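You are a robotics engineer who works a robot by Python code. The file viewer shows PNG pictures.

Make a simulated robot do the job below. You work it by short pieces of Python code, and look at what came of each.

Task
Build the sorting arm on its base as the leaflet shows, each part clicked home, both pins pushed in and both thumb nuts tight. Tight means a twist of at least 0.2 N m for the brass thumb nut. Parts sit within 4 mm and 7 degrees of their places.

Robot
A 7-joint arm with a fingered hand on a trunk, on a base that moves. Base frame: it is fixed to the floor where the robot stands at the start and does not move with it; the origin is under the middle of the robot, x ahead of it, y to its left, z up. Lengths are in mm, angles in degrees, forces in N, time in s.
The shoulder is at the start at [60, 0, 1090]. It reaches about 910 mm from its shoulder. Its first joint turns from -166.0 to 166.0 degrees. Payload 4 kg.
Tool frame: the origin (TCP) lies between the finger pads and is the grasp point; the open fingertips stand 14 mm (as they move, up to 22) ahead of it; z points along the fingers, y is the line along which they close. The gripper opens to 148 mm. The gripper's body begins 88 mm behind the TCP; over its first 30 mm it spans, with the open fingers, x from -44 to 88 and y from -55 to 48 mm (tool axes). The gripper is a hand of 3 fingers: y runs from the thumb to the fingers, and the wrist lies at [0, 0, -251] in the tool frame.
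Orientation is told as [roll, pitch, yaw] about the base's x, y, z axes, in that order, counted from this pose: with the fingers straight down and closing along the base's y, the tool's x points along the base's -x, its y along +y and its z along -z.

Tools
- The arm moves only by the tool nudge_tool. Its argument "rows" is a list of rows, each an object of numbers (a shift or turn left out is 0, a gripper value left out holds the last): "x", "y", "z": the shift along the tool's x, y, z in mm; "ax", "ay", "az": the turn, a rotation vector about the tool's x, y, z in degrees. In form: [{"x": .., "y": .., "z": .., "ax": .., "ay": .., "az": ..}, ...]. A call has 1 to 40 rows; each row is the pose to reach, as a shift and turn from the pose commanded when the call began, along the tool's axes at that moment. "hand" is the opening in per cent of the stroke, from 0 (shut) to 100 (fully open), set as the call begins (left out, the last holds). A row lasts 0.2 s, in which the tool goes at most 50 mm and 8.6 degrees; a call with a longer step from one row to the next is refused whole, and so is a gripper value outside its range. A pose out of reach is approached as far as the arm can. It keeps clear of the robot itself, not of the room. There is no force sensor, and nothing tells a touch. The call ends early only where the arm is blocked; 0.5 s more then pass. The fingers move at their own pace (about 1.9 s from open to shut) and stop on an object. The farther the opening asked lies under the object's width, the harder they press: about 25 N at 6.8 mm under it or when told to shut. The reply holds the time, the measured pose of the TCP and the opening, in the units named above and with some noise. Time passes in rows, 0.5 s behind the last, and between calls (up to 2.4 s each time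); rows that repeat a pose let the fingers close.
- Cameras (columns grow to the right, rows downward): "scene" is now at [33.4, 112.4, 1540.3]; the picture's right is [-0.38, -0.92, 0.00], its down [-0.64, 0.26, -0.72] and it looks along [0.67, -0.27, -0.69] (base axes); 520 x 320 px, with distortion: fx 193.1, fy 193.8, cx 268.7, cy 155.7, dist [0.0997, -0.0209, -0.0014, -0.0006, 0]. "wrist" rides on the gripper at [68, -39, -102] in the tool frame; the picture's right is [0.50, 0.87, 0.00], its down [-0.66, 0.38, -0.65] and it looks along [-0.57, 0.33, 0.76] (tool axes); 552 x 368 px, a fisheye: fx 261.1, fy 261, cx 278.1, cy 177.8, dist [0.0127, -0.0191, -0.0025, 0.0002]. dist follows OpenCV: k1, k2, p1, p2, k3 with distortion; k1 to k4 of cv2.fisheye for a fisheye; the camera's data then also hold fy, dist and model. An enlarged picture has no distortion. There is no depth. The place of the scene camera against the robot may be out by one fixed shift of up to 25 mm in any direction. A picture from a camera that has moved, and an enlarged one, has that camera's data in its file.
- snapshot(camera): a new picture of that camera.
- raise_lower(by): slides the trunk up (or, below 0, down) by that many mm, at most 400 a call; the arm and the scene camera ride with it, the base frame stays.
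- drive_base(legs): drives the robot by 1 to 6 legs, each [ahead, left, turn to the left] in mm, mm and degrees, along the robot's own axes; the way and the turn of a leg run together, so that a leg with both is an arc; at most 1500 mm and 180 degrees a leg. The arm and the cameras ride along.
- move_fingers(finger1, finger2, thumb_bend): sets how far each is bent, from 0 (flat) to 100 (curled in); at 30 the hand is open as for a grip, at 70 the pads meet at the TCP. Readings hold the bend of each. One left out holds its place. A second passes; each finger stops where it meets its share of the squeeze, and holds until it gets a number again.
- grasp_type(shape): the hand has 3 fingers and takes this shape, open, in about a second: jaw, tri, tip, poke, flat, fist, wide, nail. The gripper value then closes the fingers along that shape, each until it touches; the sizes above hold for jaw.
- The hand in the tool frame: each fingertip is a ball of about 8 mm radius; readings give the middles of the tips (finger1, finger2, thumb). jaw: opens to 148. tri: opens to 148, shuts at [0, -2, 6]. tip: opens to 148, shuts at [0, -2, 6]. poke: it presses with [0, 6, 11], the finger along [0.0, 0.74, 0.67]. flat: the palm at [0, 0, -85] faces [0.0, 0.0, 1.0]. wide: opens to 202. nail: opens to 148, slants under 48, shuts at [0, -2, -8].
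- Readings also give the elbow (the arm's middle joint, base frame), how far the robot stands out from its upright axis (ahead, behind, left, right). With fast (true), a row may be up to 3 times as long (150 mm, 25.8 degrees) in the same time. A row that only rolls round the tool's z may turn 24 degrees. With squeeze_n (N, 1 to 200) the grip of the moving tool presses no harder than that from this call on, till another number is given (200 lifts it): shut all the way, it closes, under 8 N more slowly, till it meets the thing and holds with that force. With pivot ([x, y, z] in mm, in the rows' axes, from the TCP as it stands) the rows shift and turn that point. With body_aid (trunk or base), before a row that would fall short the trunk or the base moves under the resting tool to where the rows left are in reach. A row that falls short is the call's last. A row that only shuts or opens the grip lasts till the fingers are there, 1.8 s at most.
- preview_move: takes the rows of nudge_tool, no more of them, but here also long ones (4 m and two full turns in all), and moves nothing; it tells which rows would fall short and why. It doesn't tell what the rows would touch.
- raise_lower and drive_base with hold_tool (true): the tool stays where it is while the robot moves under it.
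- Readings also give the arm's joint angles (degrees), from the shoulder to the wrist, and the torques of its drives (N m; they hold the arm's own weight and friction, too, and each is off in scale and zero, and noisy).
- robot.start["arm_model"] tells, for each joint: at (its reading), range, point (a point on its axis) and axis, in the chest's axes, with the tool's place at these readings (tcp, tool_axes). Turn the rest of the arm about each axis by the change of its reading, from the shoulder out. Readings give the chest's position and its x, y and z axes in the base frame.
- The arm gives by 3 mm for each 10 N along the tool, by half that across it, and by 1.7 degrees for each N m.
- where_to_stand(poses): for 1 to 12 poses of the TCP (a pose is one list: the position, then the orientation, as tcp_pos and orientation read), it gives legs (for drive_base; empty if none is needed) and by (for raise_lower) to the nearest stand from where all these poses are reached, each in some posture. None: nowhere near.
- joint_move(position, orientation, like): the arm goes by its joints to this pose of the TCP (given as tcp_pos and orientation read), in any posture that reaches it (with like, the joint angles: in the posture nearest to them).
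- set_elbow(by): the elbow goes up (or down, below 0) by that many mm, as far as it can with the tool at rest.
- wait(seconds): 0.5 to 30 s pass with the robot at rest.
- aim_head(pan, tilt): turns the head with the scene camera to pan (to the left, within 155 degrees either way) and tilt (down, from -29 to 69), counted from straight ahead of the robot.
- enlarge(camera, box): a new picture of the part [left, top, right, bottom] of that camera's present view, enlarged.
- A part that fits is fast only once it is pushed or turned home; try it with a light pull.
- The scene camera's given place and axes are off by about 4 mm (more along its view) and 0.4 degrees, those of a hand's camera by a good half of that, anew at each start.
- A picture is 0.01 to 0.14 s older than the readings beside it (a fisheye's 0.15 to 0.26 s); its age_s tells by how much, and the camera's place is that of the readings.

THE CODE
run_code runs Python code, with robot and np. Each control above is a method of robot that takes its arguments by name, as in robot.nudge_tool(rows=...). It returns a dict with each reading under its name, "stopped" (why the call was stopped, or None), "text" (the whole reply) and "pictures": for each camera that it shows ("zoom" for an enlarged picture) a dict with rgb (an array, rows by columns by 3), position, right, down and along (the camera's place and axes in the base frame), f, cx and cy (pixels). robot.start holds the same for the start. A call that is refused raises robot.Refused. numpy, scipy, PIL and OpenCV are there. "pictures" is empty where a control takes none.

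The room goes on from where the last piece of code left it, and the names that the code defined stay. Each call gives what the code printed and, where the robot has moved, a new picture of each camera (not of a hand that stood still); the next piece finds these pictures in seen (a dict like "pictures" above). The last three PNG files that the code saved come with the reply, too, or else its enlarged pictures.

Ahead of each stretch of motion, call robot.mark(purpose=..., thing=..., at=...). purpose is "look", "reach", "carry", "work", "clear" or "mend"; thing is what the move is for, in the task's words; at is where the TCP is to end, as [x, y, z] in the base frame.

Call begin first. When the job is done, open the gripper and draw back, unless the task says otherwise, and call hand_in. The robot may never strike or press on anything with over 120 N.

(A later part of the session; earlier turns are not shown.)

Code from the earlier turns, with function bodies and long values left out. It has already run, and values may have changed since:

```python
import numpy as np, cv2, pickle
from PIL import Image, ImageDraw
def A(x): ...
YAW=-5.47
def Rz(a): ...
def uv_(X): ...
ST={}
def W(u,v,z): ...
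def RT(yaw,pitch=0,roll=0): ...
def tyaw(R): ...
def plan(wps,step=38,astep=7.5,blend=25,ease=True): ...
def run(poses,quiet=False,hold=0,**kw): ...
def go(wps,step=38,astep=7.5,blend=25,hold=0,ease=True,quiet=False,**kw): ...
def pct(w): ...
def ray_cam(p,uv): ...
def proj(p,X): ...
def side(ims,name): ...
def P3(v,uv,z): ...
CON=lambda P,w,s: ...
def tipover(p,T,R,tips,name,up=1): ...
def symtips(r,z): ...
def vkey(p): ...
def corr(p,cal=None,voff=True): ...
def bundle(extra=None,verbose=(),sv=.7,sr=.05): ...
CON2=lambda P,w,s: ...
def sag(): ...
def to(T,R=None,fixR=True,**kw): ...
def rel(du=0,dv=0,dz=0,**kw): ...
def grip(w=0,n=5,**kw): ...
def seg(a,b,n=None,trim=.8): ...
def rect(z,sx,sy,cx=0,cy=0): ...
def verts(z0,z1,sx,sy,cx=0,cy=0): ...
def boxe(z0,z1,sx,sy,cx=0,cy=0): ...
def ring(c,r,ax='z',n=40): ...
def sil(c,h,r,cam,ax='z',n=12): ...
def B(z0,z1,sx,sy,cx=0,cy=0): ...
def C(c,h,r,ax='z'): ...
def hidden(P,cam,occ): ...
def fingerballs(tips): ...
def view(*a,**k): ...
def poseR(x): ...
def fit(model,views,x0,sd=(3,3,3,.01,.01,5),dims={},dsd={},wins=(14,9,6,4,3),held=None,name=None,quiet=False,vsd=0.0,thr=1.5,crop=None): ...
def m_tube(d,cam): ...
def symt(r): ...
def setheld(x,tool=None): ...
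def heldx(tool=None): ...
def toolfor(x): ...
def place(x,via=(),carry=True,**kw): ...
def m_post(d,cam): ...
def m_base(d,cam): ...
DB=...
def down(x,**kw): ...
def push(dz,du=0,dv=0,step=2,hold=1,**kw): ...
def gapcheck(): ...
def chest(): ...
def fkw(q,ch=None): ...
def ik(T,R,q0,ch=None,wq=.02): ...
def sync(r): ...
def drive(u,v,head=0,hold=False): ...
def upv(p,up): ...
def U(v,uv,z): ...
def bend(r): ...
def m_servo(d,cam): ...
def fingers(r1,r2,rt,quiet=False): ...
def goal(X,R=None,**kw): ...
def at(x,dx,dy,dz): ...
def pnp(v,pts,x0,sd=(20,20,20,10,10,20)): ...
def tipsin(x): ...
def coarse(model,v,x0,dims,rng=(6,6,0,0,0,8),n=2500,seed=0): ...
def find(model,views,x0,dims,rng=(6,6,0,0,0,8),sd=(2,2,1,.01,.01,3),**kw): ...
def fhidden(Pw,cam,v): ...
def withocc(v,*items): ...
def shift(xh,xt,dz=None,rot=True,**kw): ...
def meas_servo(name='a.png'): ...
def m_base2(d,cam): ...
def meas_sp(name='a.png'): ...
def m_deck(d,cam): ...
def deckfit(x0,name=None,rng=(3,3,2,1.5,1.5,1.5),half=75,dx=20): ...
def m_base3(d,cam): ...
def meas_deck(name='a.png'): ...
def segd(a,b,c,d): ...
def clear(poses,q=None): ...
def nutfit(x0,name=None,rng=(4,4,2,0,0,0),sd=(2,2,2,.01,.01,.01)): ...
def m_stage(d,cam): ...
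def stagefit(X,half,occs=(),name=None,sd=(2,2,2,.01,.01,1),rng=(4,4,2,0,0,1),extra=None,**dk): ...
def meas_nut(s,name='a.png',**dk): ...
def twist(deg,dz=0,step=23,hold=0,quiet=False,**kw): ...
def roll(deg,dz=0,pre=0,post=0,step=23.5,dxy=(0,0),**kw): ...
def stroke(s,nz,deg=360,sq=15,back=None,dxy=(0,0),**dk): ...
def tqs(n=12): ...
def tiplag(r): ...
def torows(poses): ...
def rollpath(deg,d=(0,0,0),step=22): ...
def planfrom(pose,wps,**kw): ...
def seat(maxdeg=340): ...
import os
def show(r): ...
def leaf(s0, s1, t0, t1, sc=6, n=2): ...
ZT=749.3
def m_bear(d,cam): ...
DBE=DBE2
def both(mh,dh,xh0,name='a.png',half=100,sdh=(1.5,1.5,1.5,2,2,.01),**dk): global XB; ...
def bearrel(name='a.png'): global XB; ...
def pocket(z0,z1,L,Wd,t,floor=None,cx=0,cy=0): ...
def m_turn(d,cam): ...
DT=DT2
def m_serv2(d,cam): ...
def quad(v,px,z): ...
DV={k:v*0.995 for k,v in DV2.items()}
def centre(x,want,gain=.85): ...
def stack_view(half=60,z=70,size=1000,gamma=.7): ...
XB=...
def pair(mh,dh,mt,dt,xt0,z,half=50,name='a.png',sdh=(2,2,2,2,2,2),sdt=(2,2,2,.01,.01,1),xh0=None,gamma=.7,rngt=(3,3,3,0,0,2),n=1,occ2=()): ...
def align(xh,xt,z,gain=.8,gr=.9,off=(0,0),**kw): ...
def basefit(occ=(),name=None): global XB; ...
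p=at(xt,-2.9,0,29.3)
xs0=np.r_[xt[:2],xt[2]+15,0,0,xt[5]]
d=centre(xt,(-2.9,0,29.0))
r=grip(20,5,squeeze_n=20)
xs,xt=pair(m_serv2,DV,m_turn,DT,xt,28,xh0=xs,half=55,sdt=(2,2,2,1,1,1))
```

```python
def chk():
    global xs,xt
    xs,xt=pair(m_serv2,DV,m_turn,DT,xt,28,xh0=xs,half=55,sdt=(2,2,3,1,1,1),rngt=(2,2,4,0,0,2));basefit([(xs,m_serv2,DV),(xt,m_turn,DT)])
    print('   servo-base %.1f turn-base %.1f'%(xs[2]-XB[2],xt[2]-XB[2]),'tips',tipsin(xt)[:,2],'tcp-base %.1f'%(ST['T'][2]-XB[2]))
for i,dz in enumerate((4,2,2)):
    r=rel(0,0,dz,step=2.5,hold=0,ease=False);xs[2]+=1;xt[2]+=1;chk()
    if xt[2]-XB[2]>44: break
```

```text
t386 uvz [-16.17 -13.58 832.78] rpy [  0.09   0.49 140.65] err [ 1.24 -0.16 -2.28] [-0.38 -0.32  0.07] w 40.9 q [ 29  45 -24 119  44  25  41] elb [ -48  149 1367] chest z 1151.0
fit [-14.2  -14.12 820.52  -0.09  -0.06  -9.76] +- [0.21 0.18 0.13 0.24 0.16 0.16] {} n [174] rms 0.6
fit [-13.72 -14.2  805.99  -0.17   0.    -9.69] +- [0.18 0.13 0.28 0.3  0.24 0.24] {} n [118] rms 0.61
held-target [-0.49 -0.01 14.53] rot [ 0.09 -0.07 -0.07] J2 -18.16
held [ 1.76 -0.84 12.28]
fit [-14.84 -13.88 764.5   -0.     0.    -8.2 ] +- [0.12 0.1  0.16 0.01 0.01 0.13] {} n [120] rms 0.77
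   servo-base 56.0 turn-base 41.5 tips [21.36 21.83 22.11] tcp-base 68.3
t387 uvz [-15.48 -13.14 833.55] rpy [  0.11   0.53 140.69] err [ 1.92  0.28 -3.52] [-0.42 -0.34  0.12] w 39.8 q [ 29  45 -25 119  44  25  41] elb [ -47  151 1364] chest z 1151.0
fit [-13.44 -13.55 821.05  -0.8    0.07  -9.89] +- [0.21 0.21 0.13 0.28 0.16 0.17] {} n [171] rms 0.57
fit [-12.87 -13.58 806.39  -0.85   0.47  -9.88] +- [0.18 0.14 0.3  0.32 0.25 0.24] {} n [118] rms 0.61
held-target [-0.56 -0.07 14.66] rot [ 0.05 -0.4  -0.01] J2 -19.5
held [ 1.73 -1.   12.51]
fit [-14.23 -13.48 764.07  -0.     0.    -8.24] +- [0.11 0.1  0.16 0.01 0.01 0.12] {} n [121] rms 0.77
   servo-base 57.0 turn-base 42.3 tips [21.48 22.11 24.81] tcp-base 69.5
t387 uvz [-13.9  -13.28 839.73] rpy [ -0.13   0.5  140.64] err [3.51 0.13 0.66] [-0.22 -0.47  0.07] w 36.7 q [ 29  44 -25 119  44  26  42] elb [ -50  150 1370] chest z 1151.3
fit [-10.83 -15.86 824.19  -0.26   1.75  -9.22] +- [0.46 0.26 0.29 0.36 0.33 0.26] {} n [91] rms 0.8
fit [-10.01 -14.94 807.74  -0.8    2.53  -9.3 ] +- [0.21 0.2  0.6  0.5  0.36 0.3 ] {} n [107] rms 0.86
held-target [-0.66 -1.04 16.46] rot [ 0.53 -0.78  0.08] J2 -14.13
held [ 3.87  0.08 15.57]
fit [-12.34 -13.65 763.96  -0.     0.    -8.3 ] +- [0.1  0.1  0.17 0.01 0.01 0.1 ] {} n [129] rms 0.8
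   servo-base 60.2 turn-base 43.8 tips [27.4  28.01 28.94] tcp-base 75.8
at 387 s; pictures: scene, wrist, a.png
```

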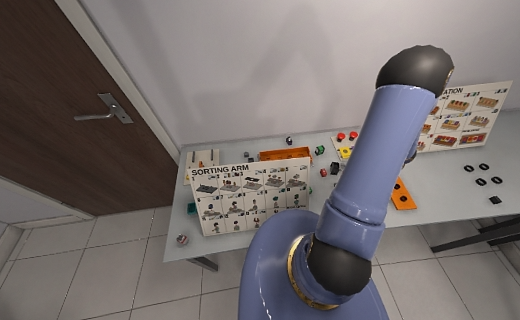

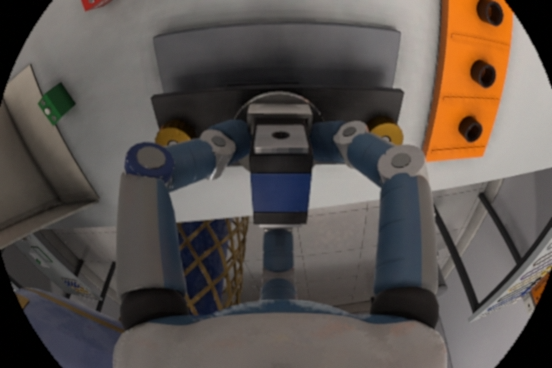

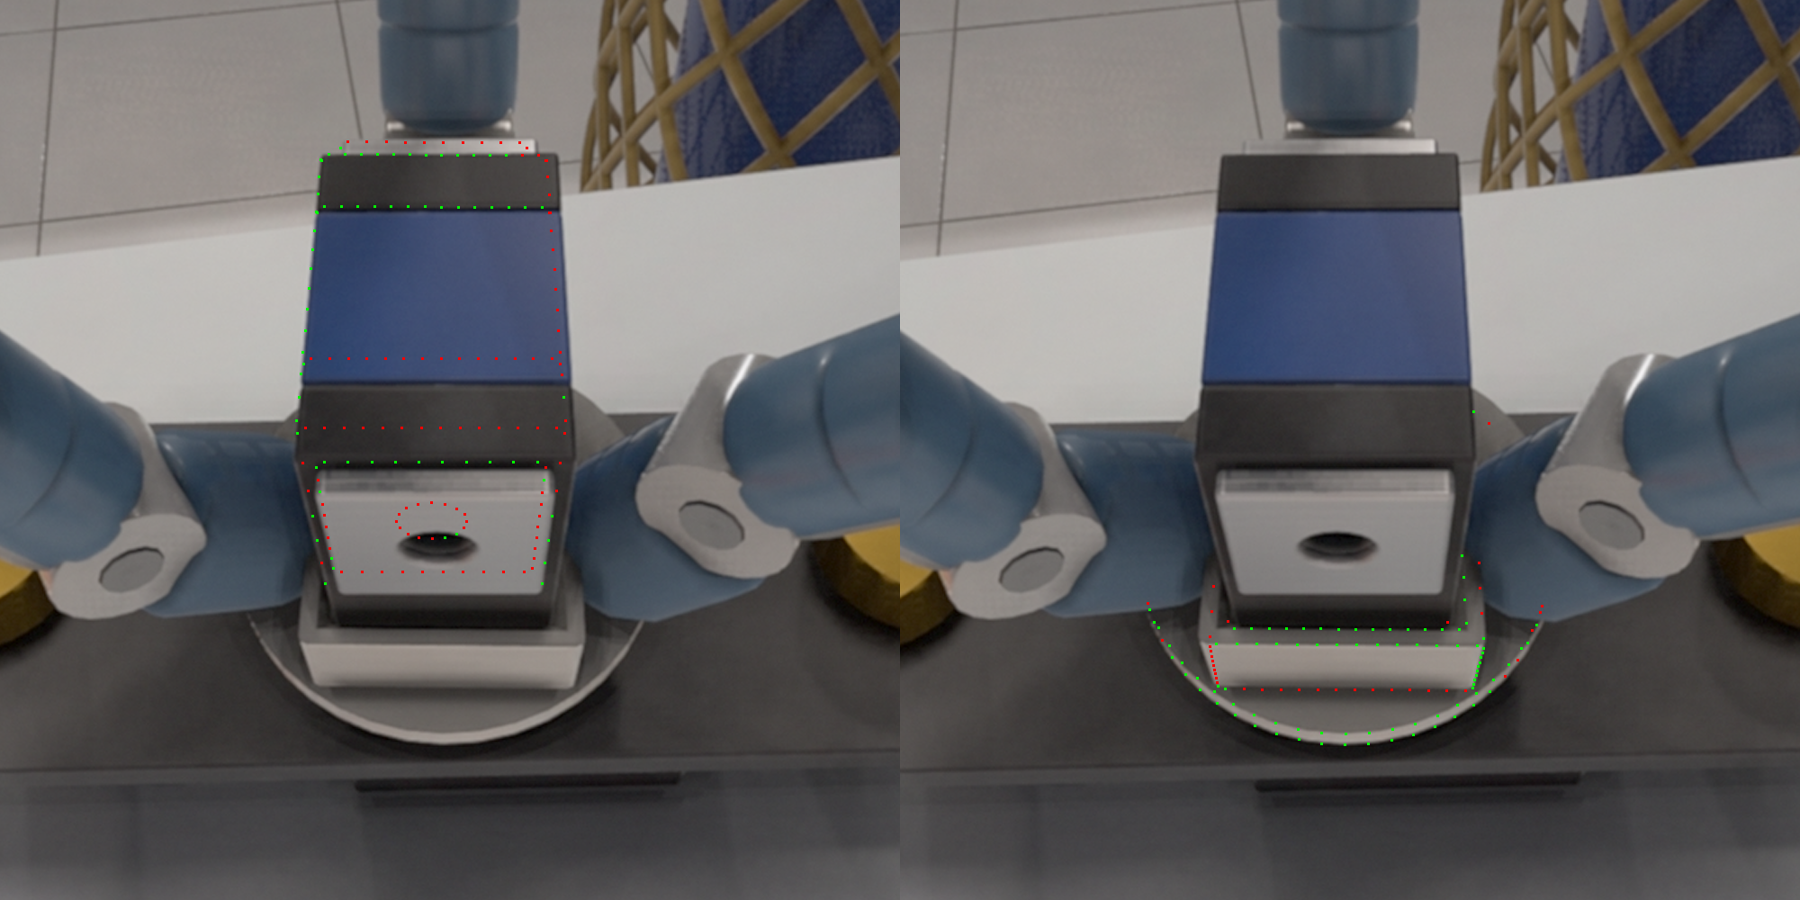

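```python
b=ST['b']
x0=pnp(b,[((DV['L']/2,-DV['W']/2,DV['H']),A((296,460))/.9),((DV['L']/2,DV['W']/2,DV['H']),A((575,457))/.9),((-DV['L']/2,-DV['W']/2,DV['H']),A((320,155))/.9),((-DV['L']/2,DV['W']/2,DV['H']),A((557,153))/.9),((DV['L']/2+3,0,DV['zh']),A((437,546))/.9),((DV['L']/2+3,-10,DV['zh']-10),A((331,594))/.9),((DV['L']/2+3,10,DV['zh']-10),A((543,594))/.9)],xs);print(x0)
xs,_=fit(m_serv2,[withocc(b,(xt,m_turn,DT))],x0,dims=DV,sd=(2,2,2,3,3,2),name='b.png')
xt0=np.r_[uv_(W(*xs[:3])+poseR(xs)@[0,0,-14.6]),xs[3:]]
xt,_=find(m_turn,[withocc(b,(xs,m_serv2,DV))],xt0,DT,rng=(2,2,2,2,2,1),sd=(2,2,2,2,2,1),name='c.png')
side([Image.open('b.png').resize((900,900)),Image.open('c.png').resize((900,900))],'a.png');os.remove('b.png');os.remove('c.png')
print(xt-XB,xs-XB,tipsin(xt),ST['r']['fingertips'])
```

```text
[ -8.11 -15.5  827.55   0.57   4.65  -9.31]
fit [ -8.17 -15.12 827.44   0.96   4.47  -9.61] +- [0.21 0.18 0.13 0.25 0.2  0.16] {} n [163] rms 0.76
fit [ -9.05 -14.43 812.4    1.49   4.52 -10.23] +- [0.17 0.19 0.41 0.47 0.3  0.23] {} n [120] rms 0.72
[ 3.29 -0.78 48.44  1.49  4.52 -1.93] [ 4.17 -1.48 63.48  0.97  4.46 -1.31] [[  3.12 -20.47  23.53]
 [-26.89   0.1   22.21]
 [  3.86  21.09  23.73]] [[18.9, 13.5, 4.5], [-17.3, 10.1, 2.8], [-0.6, -23.2, 3.8]]
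at 387 s; pictures: a.png
```

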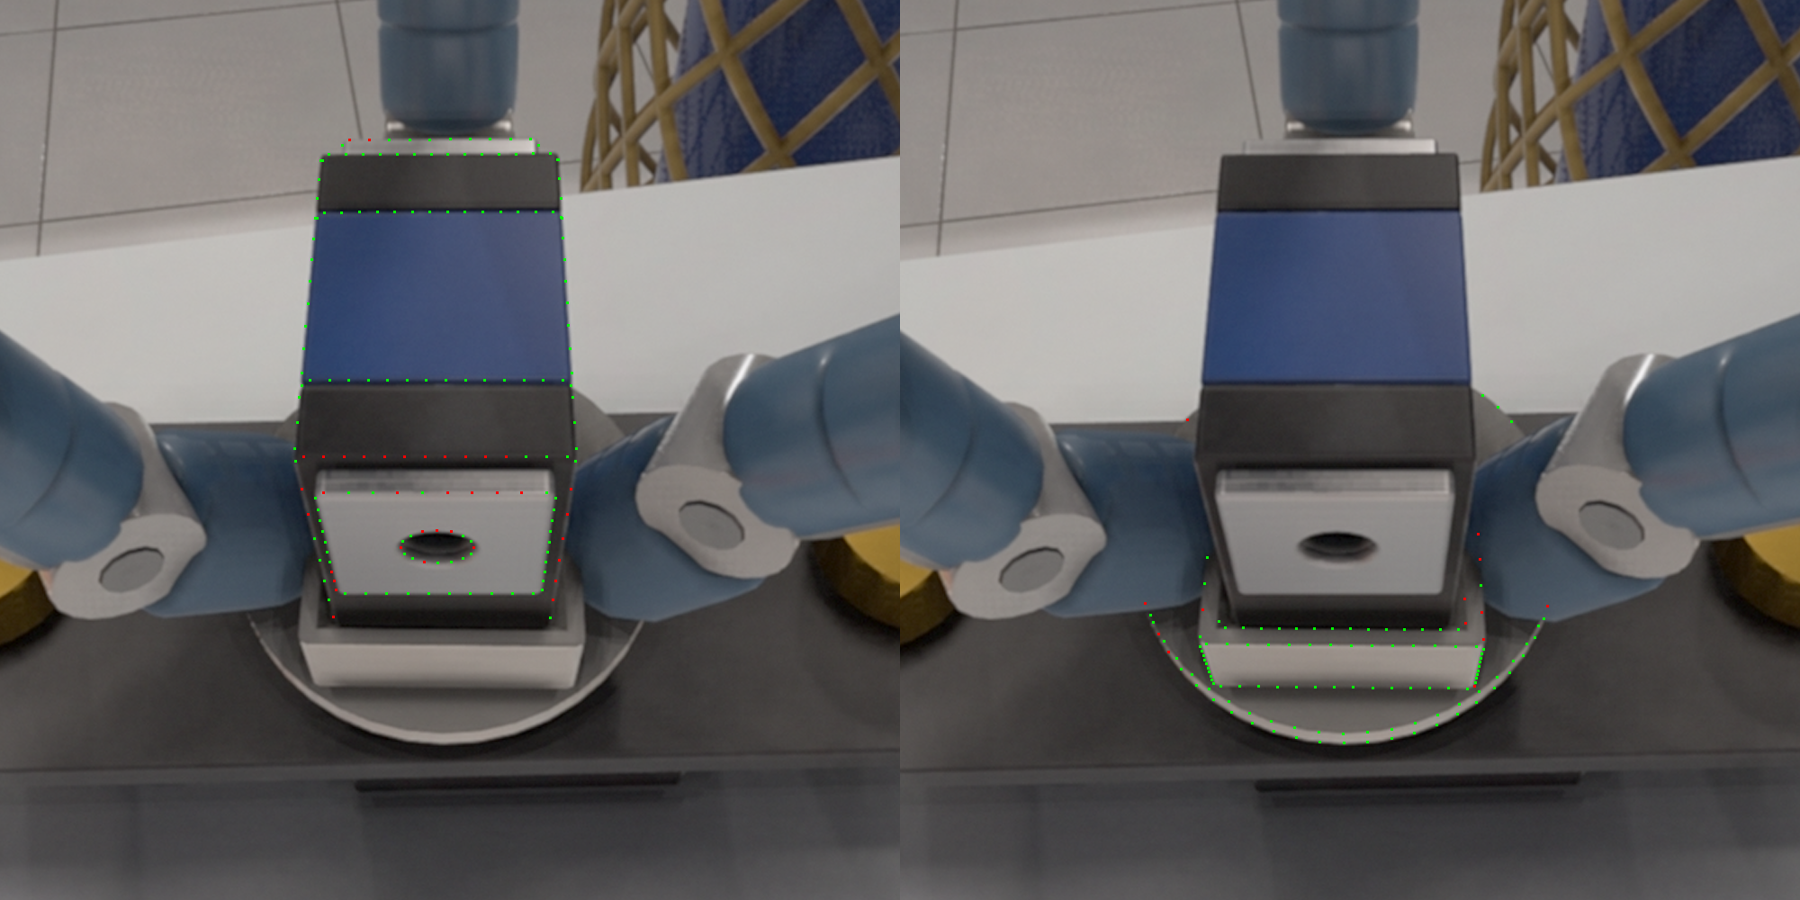

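```python
setheld(xt)
xg=A([104,165,ZT+14,0,0,-9.]);Tg,Rg=toolfor(xg)
robot.mark(purpose='mend',thing='turntable with blue servo',at=[float(x) for x in Tg+[0,0,-14]])
wps=[(ST['cT']+[0,0,32],ST['cR']),(W(50,60,872),Rg),(W(uv_(Tg)[0]-3,uv_(Tg)[1]-8,858),Rg),(Tg+[0,0,40],Rg),(Tg,Rg)]
ps=plan(wps,step=28,blend=16);clear(ps);r=run(ps,hold=1,hand=pct(24),squeeze_n=14)
xt=heldx();xs=np.r_[uv_(W(*xt[:3])+poseR(xt)@[0,0,15]),xt[3:]]
xs,xt=pair(m_serv2,DV,m_turn,DT,xt,28,xh0=xs,half=55,sdh=(2,2,2,3,3,2),sdt=(2,2,2,3,3,2),rngt=(2,2,2,2,2,2));print(tipsin(xt))
sd_=view(W(*at(XB,0,0,42)),50,cam='scene',size=700,gamma=.6,n=2,name='b.png')
```

```text
held [ 4.23 -2.13 27.36]
gaps {'fore': 16, 'upper': 249, 'hand': 11, 'fing': 25, 'cam': 122} q end [ 11.  48.  -9. 123.  55.   8.  57.]
t390 uvz [100.58 168.57 790.26] rpy [ -2.1    5.15 141.5 ] err [3.6  1.88 0.15] [ 0.07 -0.31 -0.33] w 36.7 q [ 10  48  -9 122  56   8  56] elb [   0  232 1350] chest z 1151.2
fit [109.4  167.54 777.63   0.07  -0.33  -6.7 ] +- [0.22 0.24 0.15 0.32 0.21 0.17] {} n [159] rms 0.74
fit [109.64 167.57 762.66   0.26   0.03  -7.44] +- [0.14 0.17 0.42 0.47 0.28 0.24] {} n [119] rms 0.63
held-target [-0.24 -0.06 14.97] rot [-0.19 -0.37  0.74] J2 -16.26
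held [ 6.38 -4.19 13.42]
[[  3.59 -20.43  23.  ]
 [-27.08   1.35  21.3 ]
 [  3.39  20.1   23.9 ]]
at 390 s; pictures: scene, wrist, a.png, b.png
```

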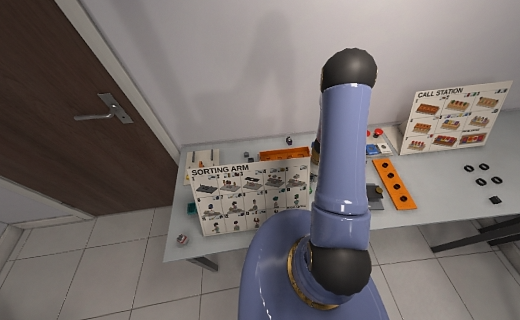

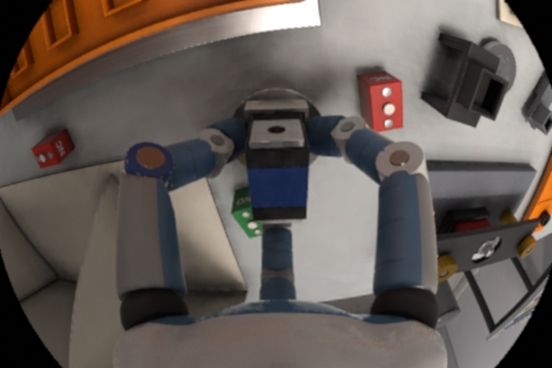

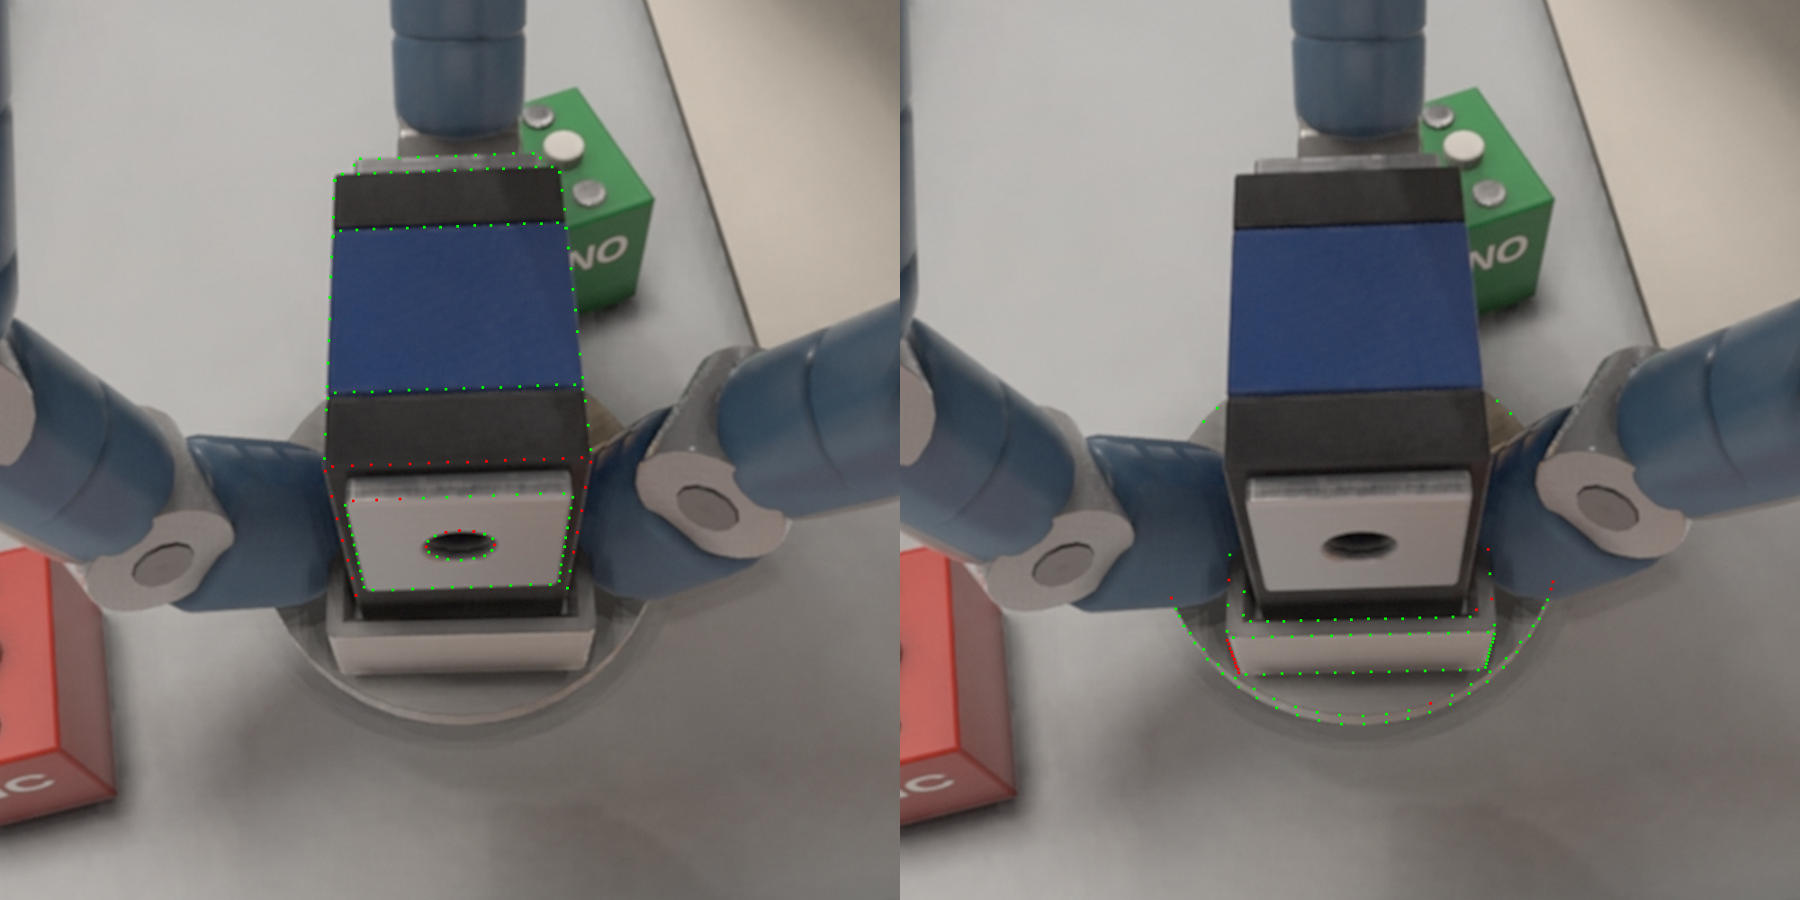

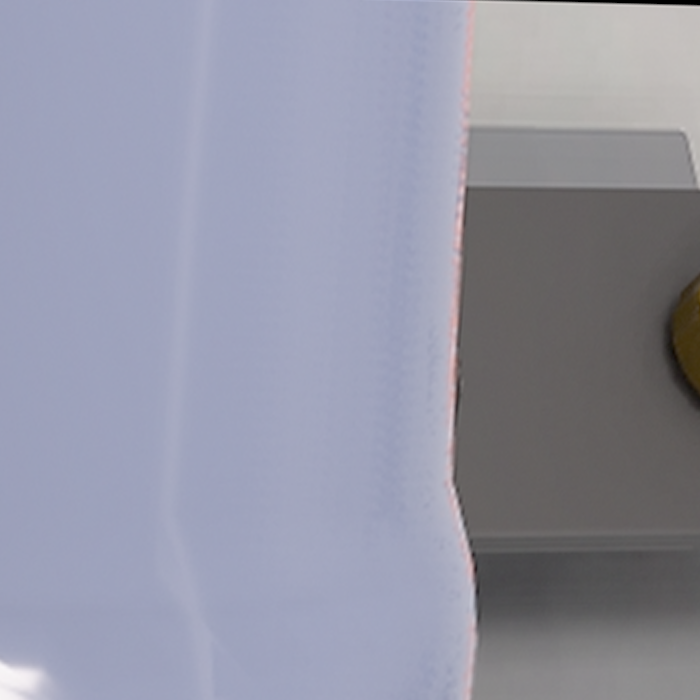

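```python
vdk=view(W(*at(XB,0,0,35)),90,size=1100,gamma=.6,n=2,name='b.png',asp=.7)
setheld(xt)
r=rel(0,0,-13.8,step=6,hold=1);print(r['joint torques'])
xt=heldx();xs=np.r_[uv_(W(*xt[:3])+poseR(xt)@[0,0,15]),xt[3:]]
xs,xt=pair(m_serv2,DV,m_turn,DT,xt,28,xh0=xs,half=55,sdh=(2,2,2,3,3,2),sdt=(2,2,2,3,3,2),rngt=(2,2,2,2,2,2));print(tipsin(xt))
Image.fromarray(vdk['rgb']).save('b.png')
```

```text
held [ 5.21 -3.82 28.34]
t391 uvz [ 98.55 167.66 778.  ] rpy [ -2.23   5.32 141.62] err [1.57 0.97 1.68] [ 0.06 -0.54 -0.19] w 36.7 q [ 14  50  -5 122  57   5  54] elb [   1  218 1344] chest z 1151.2
[-0.16, -13.67, 0.16, -0.97, 0.01, -0.03, -0.03]
fit [107.16 166.68 765.14   0.01  -0.46  -6.4 ] +- [0.22 0.17 0.15 0.23 0.21 0.16] {} n [160] rms 0.69
fit [107.8  166.59 749.71  -0.28  -0.56  -7.03] +- [0.16 0.24 0.59 0.62 0.37 0.28] {} n [116] rms 0.66
held-target [-0.64  0.01 15.43] rot [0.29 0.1  0.63] J2 -13.67
held [ 6.14 -4.05 13.65]
[[  3.73 -20.89  26.14]
 [-26.99   1.36  22.23]
 [  3.58  19.95  24.76]]
at 391 s; pictures: scene, wrist, a.png, b.png
```

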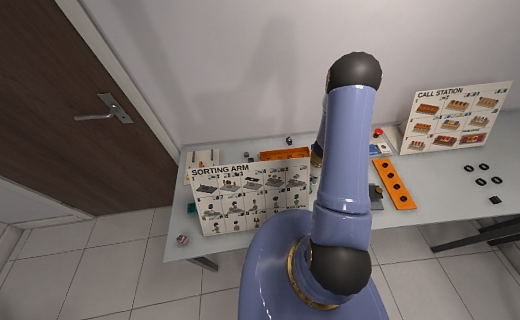

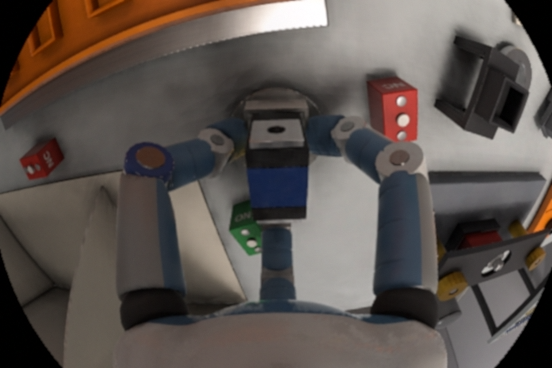

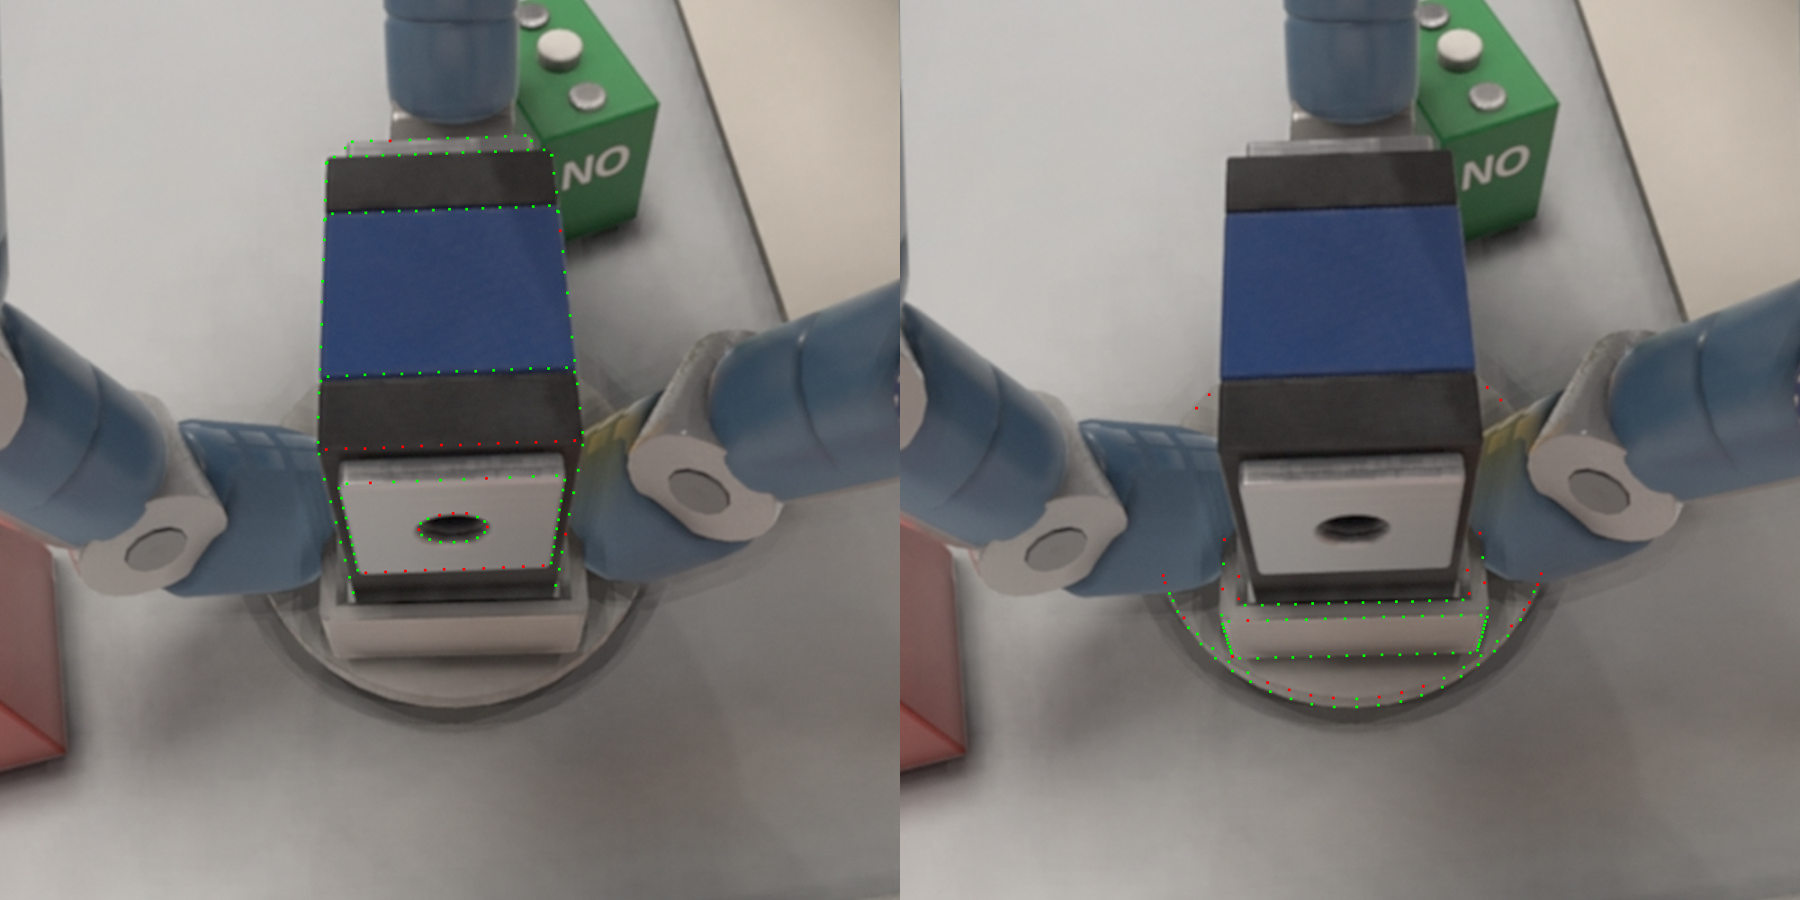

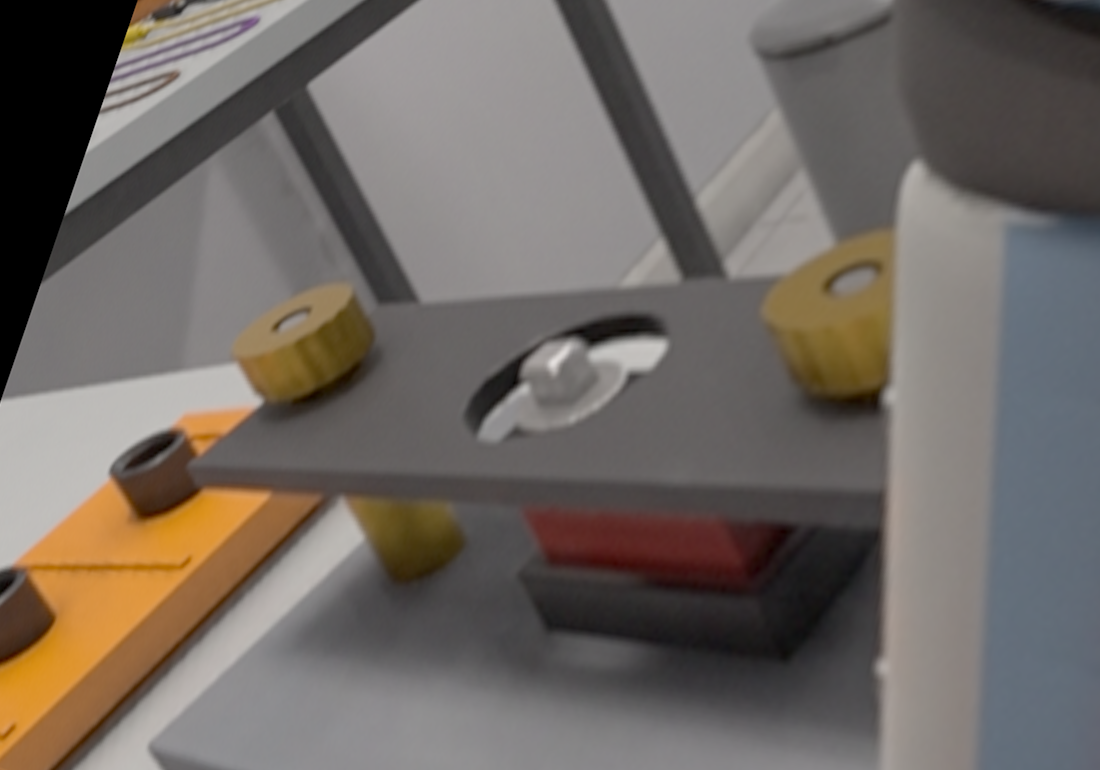

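```python
XTP=xt.copy()
n1=view(W(*at(XB,0,-64,48)),22,size=800,gamma=.5,n=4)
n2=view(W(*at(XB,0,64,48)),22,size=800,gamma=.5,n=4)
side([n1,n2],'a.png')
print(uv_(corr(n1)['position']))
```

```text
[170.5  158.99 892.97]
at 391 s; pictures: a.png
```

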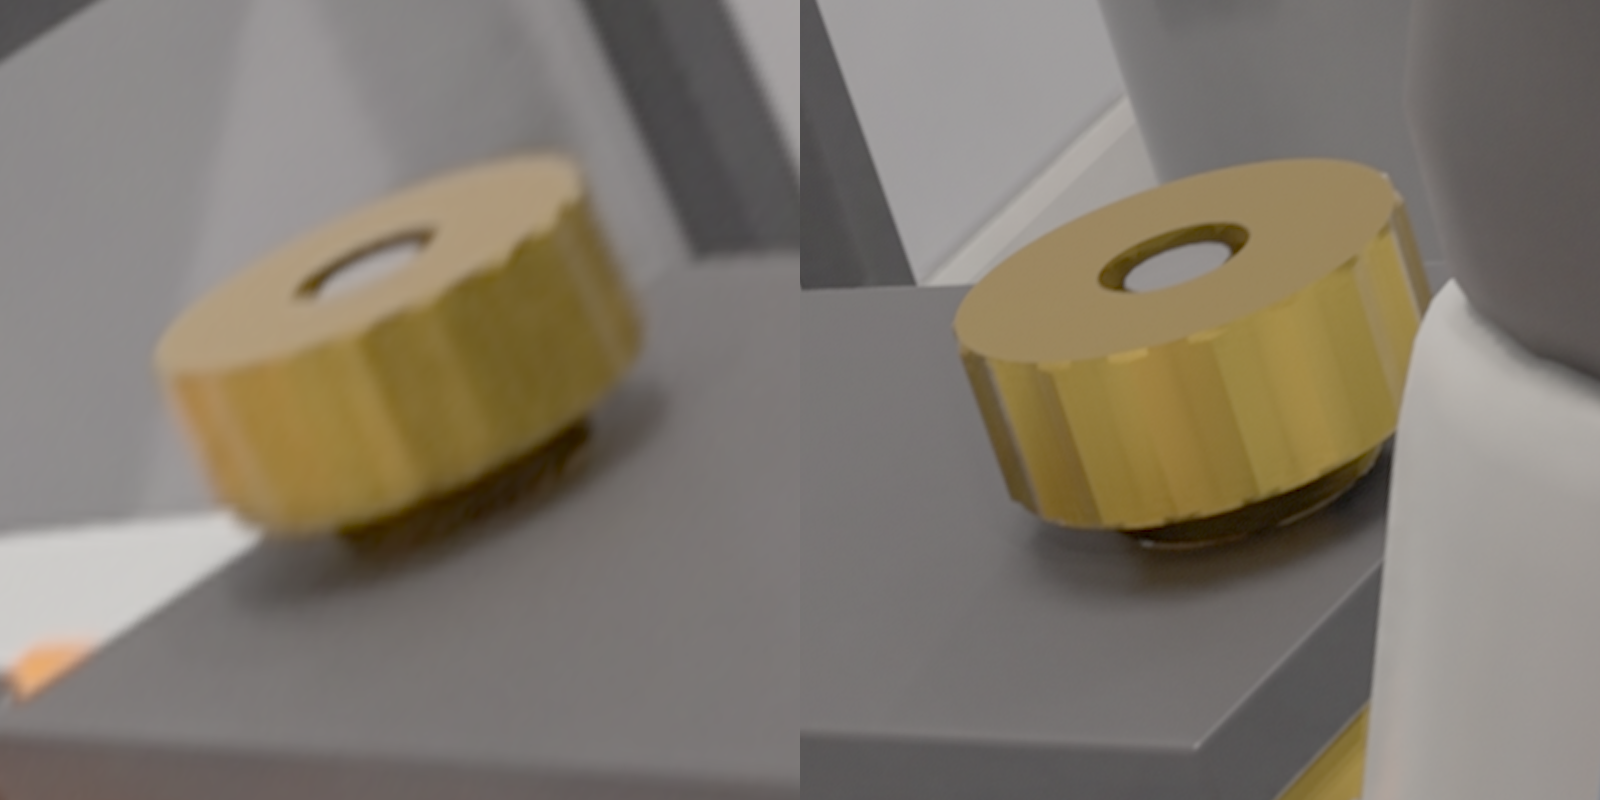

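```python
r=run([(ST['cT']+[0,0,1],ST['cR'])]*3,hand=pct(52),quiet=True);print(tiplag(r))
robot.mark(purpose='mend',thing='bearing',at=[float(x) for x in W(139,-6,765)])
c0=ST['cT'].copy()
wps=[(c0+Rz(YAW)@A([2,-3,30]),RT(141,-2.5,-1)),(c0+Rz(YAW)@A([8,-10,72]),RT(140)),(W(130,30,860),RT(124)),(W(137,-6,845),RT(120)),(W(137,-7,822),RT(120))]
ps=plan(wps,step=32,blend=14);clear(ps);print(tyaw(ST['cR']),tyaw(RT(141,-2.5,-1)))
r=run(ps,hold=1)
b=view(W(139,-6,757),75,size=1000,gamma=.75)
xbe,_=find(m_bear,[b],[139,-6,ZT,0,0,0],DBE,rng=(6,6,1,0,0,0),sd=(3,3,2,1,1,.01),name='a.png')
print(xbe[:3]-uv_(ST['T']))
```

```text
(array([-2.,  1.,  1.]), array([31.8, 32.1, 34.8]))
gaps {'fore': 19, 'upper': 211, 'hand': 14, 'fing': 42, 'cam': 145} q end [ 13.  60. -33.  93.  45.  42.  82.]
[ -1.85   4.94 141.85] [ -0.8    2.57 140.96]
t395 uvz [138.28  -6.05 822.89] rpy [ -0.04   0.32 120.1 ] err [1.28 0.95 0.89] [-0.26 -0.2   0.1 ] w 52.1 q [ 11  60 -36  92  48  43  80] elb [  30  209 1292] chest z 1151.3
fit [136.28  -4.44 749.84   0.02   0.75  -0.  ] +- [0.26 0.17 0.47 0.61 0.57 0.01] {} n [124] rms 0.61
[ -2.     1.61 -73.06]
at 395 s; pictures: scene, wrist, a.png
```

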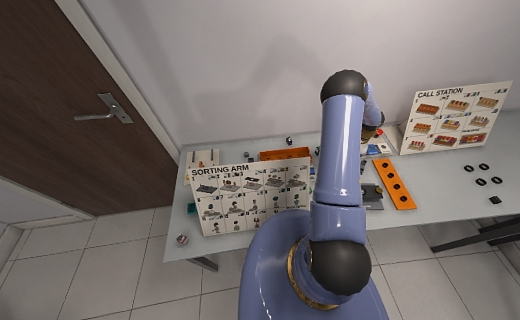

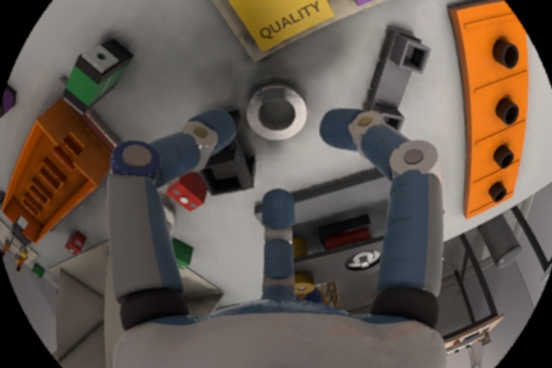

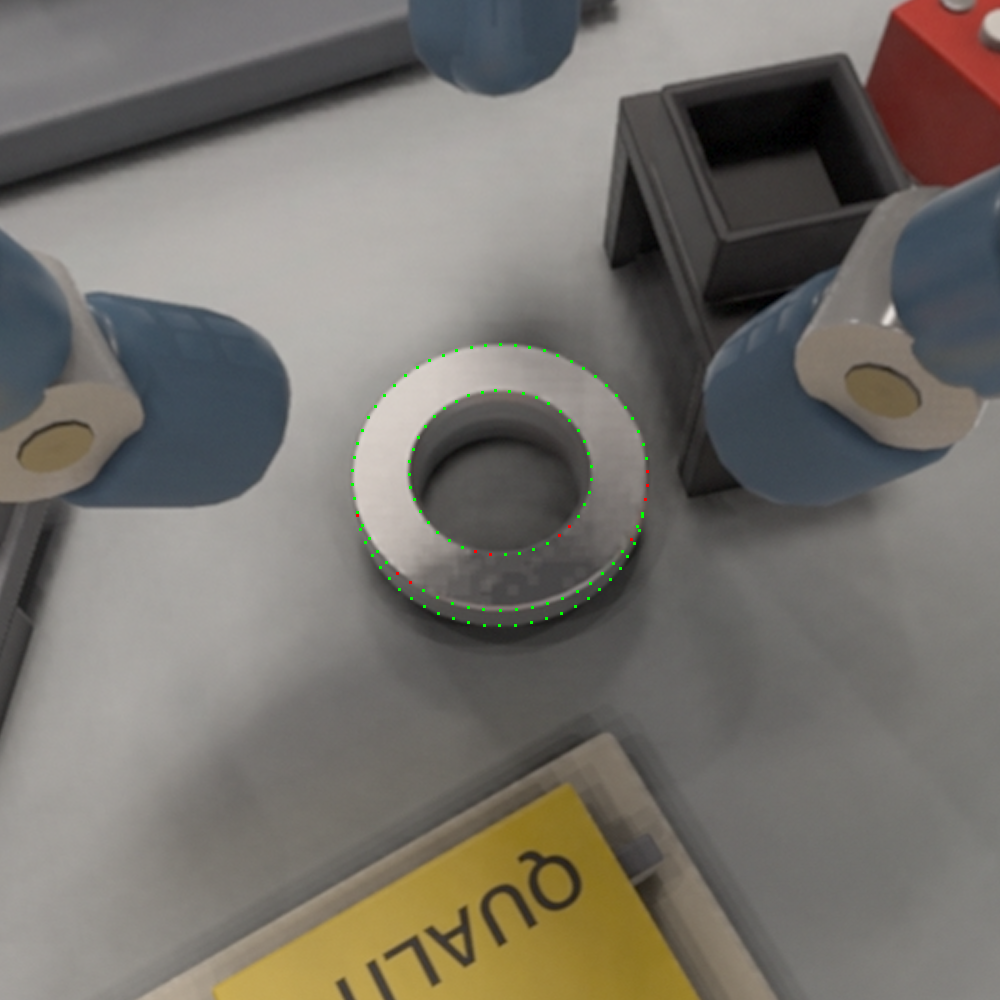

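```python
for nm,px,z in (('leg near',(608,267),ZT),('leg far',(688,496),ZT),('top corner',(621,99),ZT+34),('board corner',(610,734),ZT+4),('yellow',(568,784),ZT+18)): print(nm,U(b,px,z))
vpm=view(W(135,-80,758),55,size=900,gamma=.6,n=2)
vbk=view(W(137,48,780),45,size=900,gamma=.5,n=2)
side([vpm,vbk],'a.png')
```

```text
leg near [106.88  33.94 749.3 ]
leg far [150.06  21.73 749.3 ]
top corner [101.49  36.58 783.3 ]
board corner [176.96  -9.89 753.3 ]
yellow [182.45 -20.91 767.3 ]
at 395 s; pictures: a.png
```

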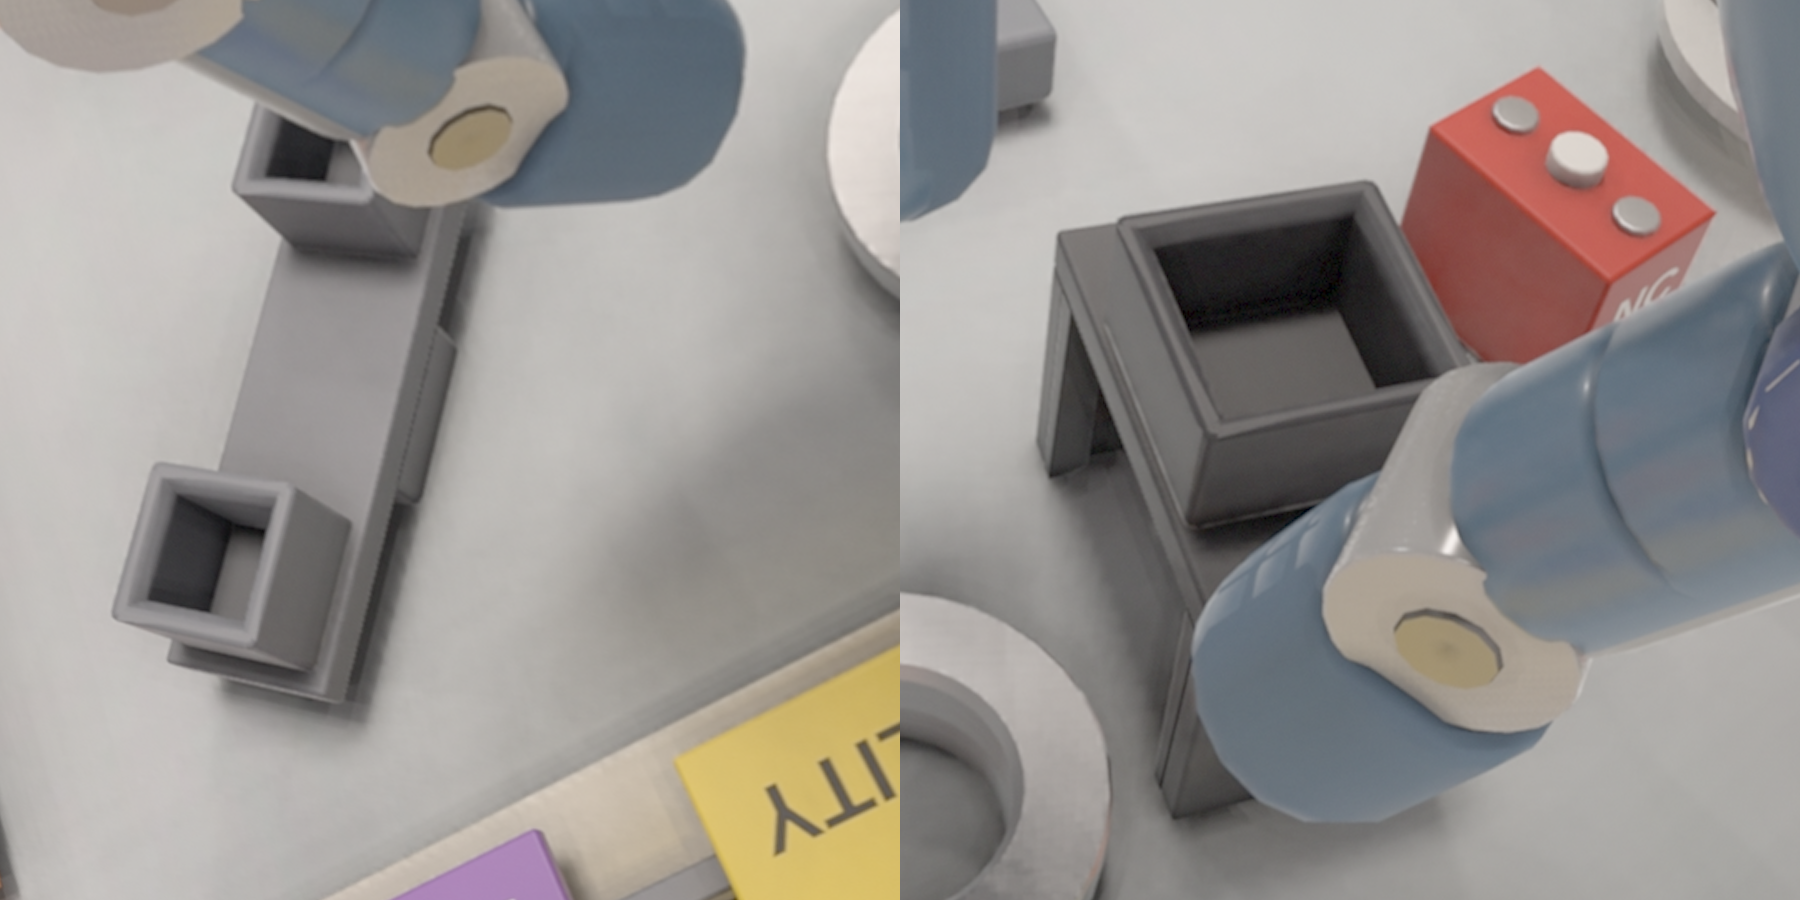

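```python
for px in [(157,462),(295,482),(255,645),(112,615),(233,187),(375,203),(258,105)]: print(U(vpm,px,ZT+27))
for px in [(345,700),(168,660),(222,470),(468,205)]: print('plate',U(vpm,px,ZT+13))
for px in [(220,217),(468,180),(305,435)]: print('sock',U(vbk,px,ZT+49))
def fgap(T,R,w,boxes):
    r_=w/2+8;tips=[[r_*.866,r_*.5,5.8],[-r_*.866,r_*.5,5.8],[0,-r_,5.8]];Bs=fingerballs(tips);P=T+Bs[:,:3]@R.T;out=[]
    for x,sz in boxes:
        q=(P-W(*x[:3]))@poseR(A(x));d=np.maximum(np.abs(q-[0,0,sz[2]/2])-A(sz)/2,0);g=np.linalg.norm(d,axis=1)-Bs[:,3];out.append([round(float(g[i*20:i*20+20].min()),1) for i in range(3)])
    return out
BK=([132.5,41.5,ZT,0,0,-16],(51,28,35));BK2=([132.5,41.5,ZT,0,0,-16],(27,27,49));PM=([128,-80,ZT,0,0,-50],(72,20,27))
for yw in (110,114,117,120): print(yw,fgap(W(136.3,-4.4,764),RT(yw),50,[BK,BK2,PM]))
```

```text
[ 126.21 -108.77  776.3 ]
[137.25 -94.14 776.3 ]
[ 152.16 -105.49  776.3 ]
[ 140.54 -120.39  776.3 ]
[ 98.56 -87.19 776.3 ]
[110.91 -72.23 776.3 ]
[ 90.08 -80.16 776.3 ]
plate [ 158.22 -102.88  762.3 ]
plate [ 143.13 -122.01  762.3 ]
plate [ 124.17 -106.65  762.3 ]
plate [109.08 -64.04 762.3 ]
sock [113.36  34.24 798.3 ]
sock [120.68  58.73 798.3 ]
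sock [138.24  26.27 798.3 ]
110 [[51.9, -1.7, 10.0], [52.7, 3.0, 21.2], [-0.2, 52.8, 66.1]]
114 [[51.6, 1.4, 7.9], [52.7, 5.8, 19.3], [1.8, 51.1, 67.0]]
117 [[51.2, 3.7, 6.3], [52.6, 7.9, 17.9], [3.4, 49.7, 67.6]]
120 [[50.8, 6.1, 4.7], [52.4, 10.0, 16.4], [5.0, 48.3, 68.2]]
at 395 s; pictures: none, as the robot has not moved
```

```python
PM=([118,-90.5,ZT,0,0,-38.6],(74,24,27));print(fgap(W(136.3,-4.4,764),RT(119),50,[BK,BK2,PM]))
r=go([(ST['cT']+Rz(YAW)@A([-1.7,1.3,-56]),RT(119))],step=25,hold=1,hand=pct(49))
b=view(W(*at(xbe,0,0,8)),40,size=900,gamma=.8)
xbe,_=find(m_bear,[b],xbe*[1,1,1,0,0,0],DBE,rng=(3,3,3,0,0,0),sd=(3,3,3,.01,.01,.01),name='a.png')
e=xbe[:3]-uv_(ST['T']);print(e,tipsin(xbe),r['joint torques'])
```

```text
[[50.9, 5.3, 5.3], [52.5, 9.3, 16.9], [18.7, 61.6, 87.2]]
t397 uvz [137.78  -5.3  766.26] rpy [  0.01   0.21 119.05] err [2.48 0.4  0.26] [-0.19 -0.1   0.05] w 47.0 q [ 14  67 -32  89  51  39  80] elb [  37  194 1252] chest z 1151.3
fit [137.25  -5.26 749.68   0.     0.     0.  ] +- [0.1  0.07 0.17 0.01 0.01 0.01] {} n [117] rms 0.71
[ -0.53   0.04 -16.58] [[  0.   -32.05  10.38]
 [-26.74  16.7   10.28]
 [ 29.43  15.88  10.77]] [0.01, -18.36, -3.33, -2.99, 0.12, -0.12, -0.03]
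at 397 s; pictures: scene, wrist, a.png
```

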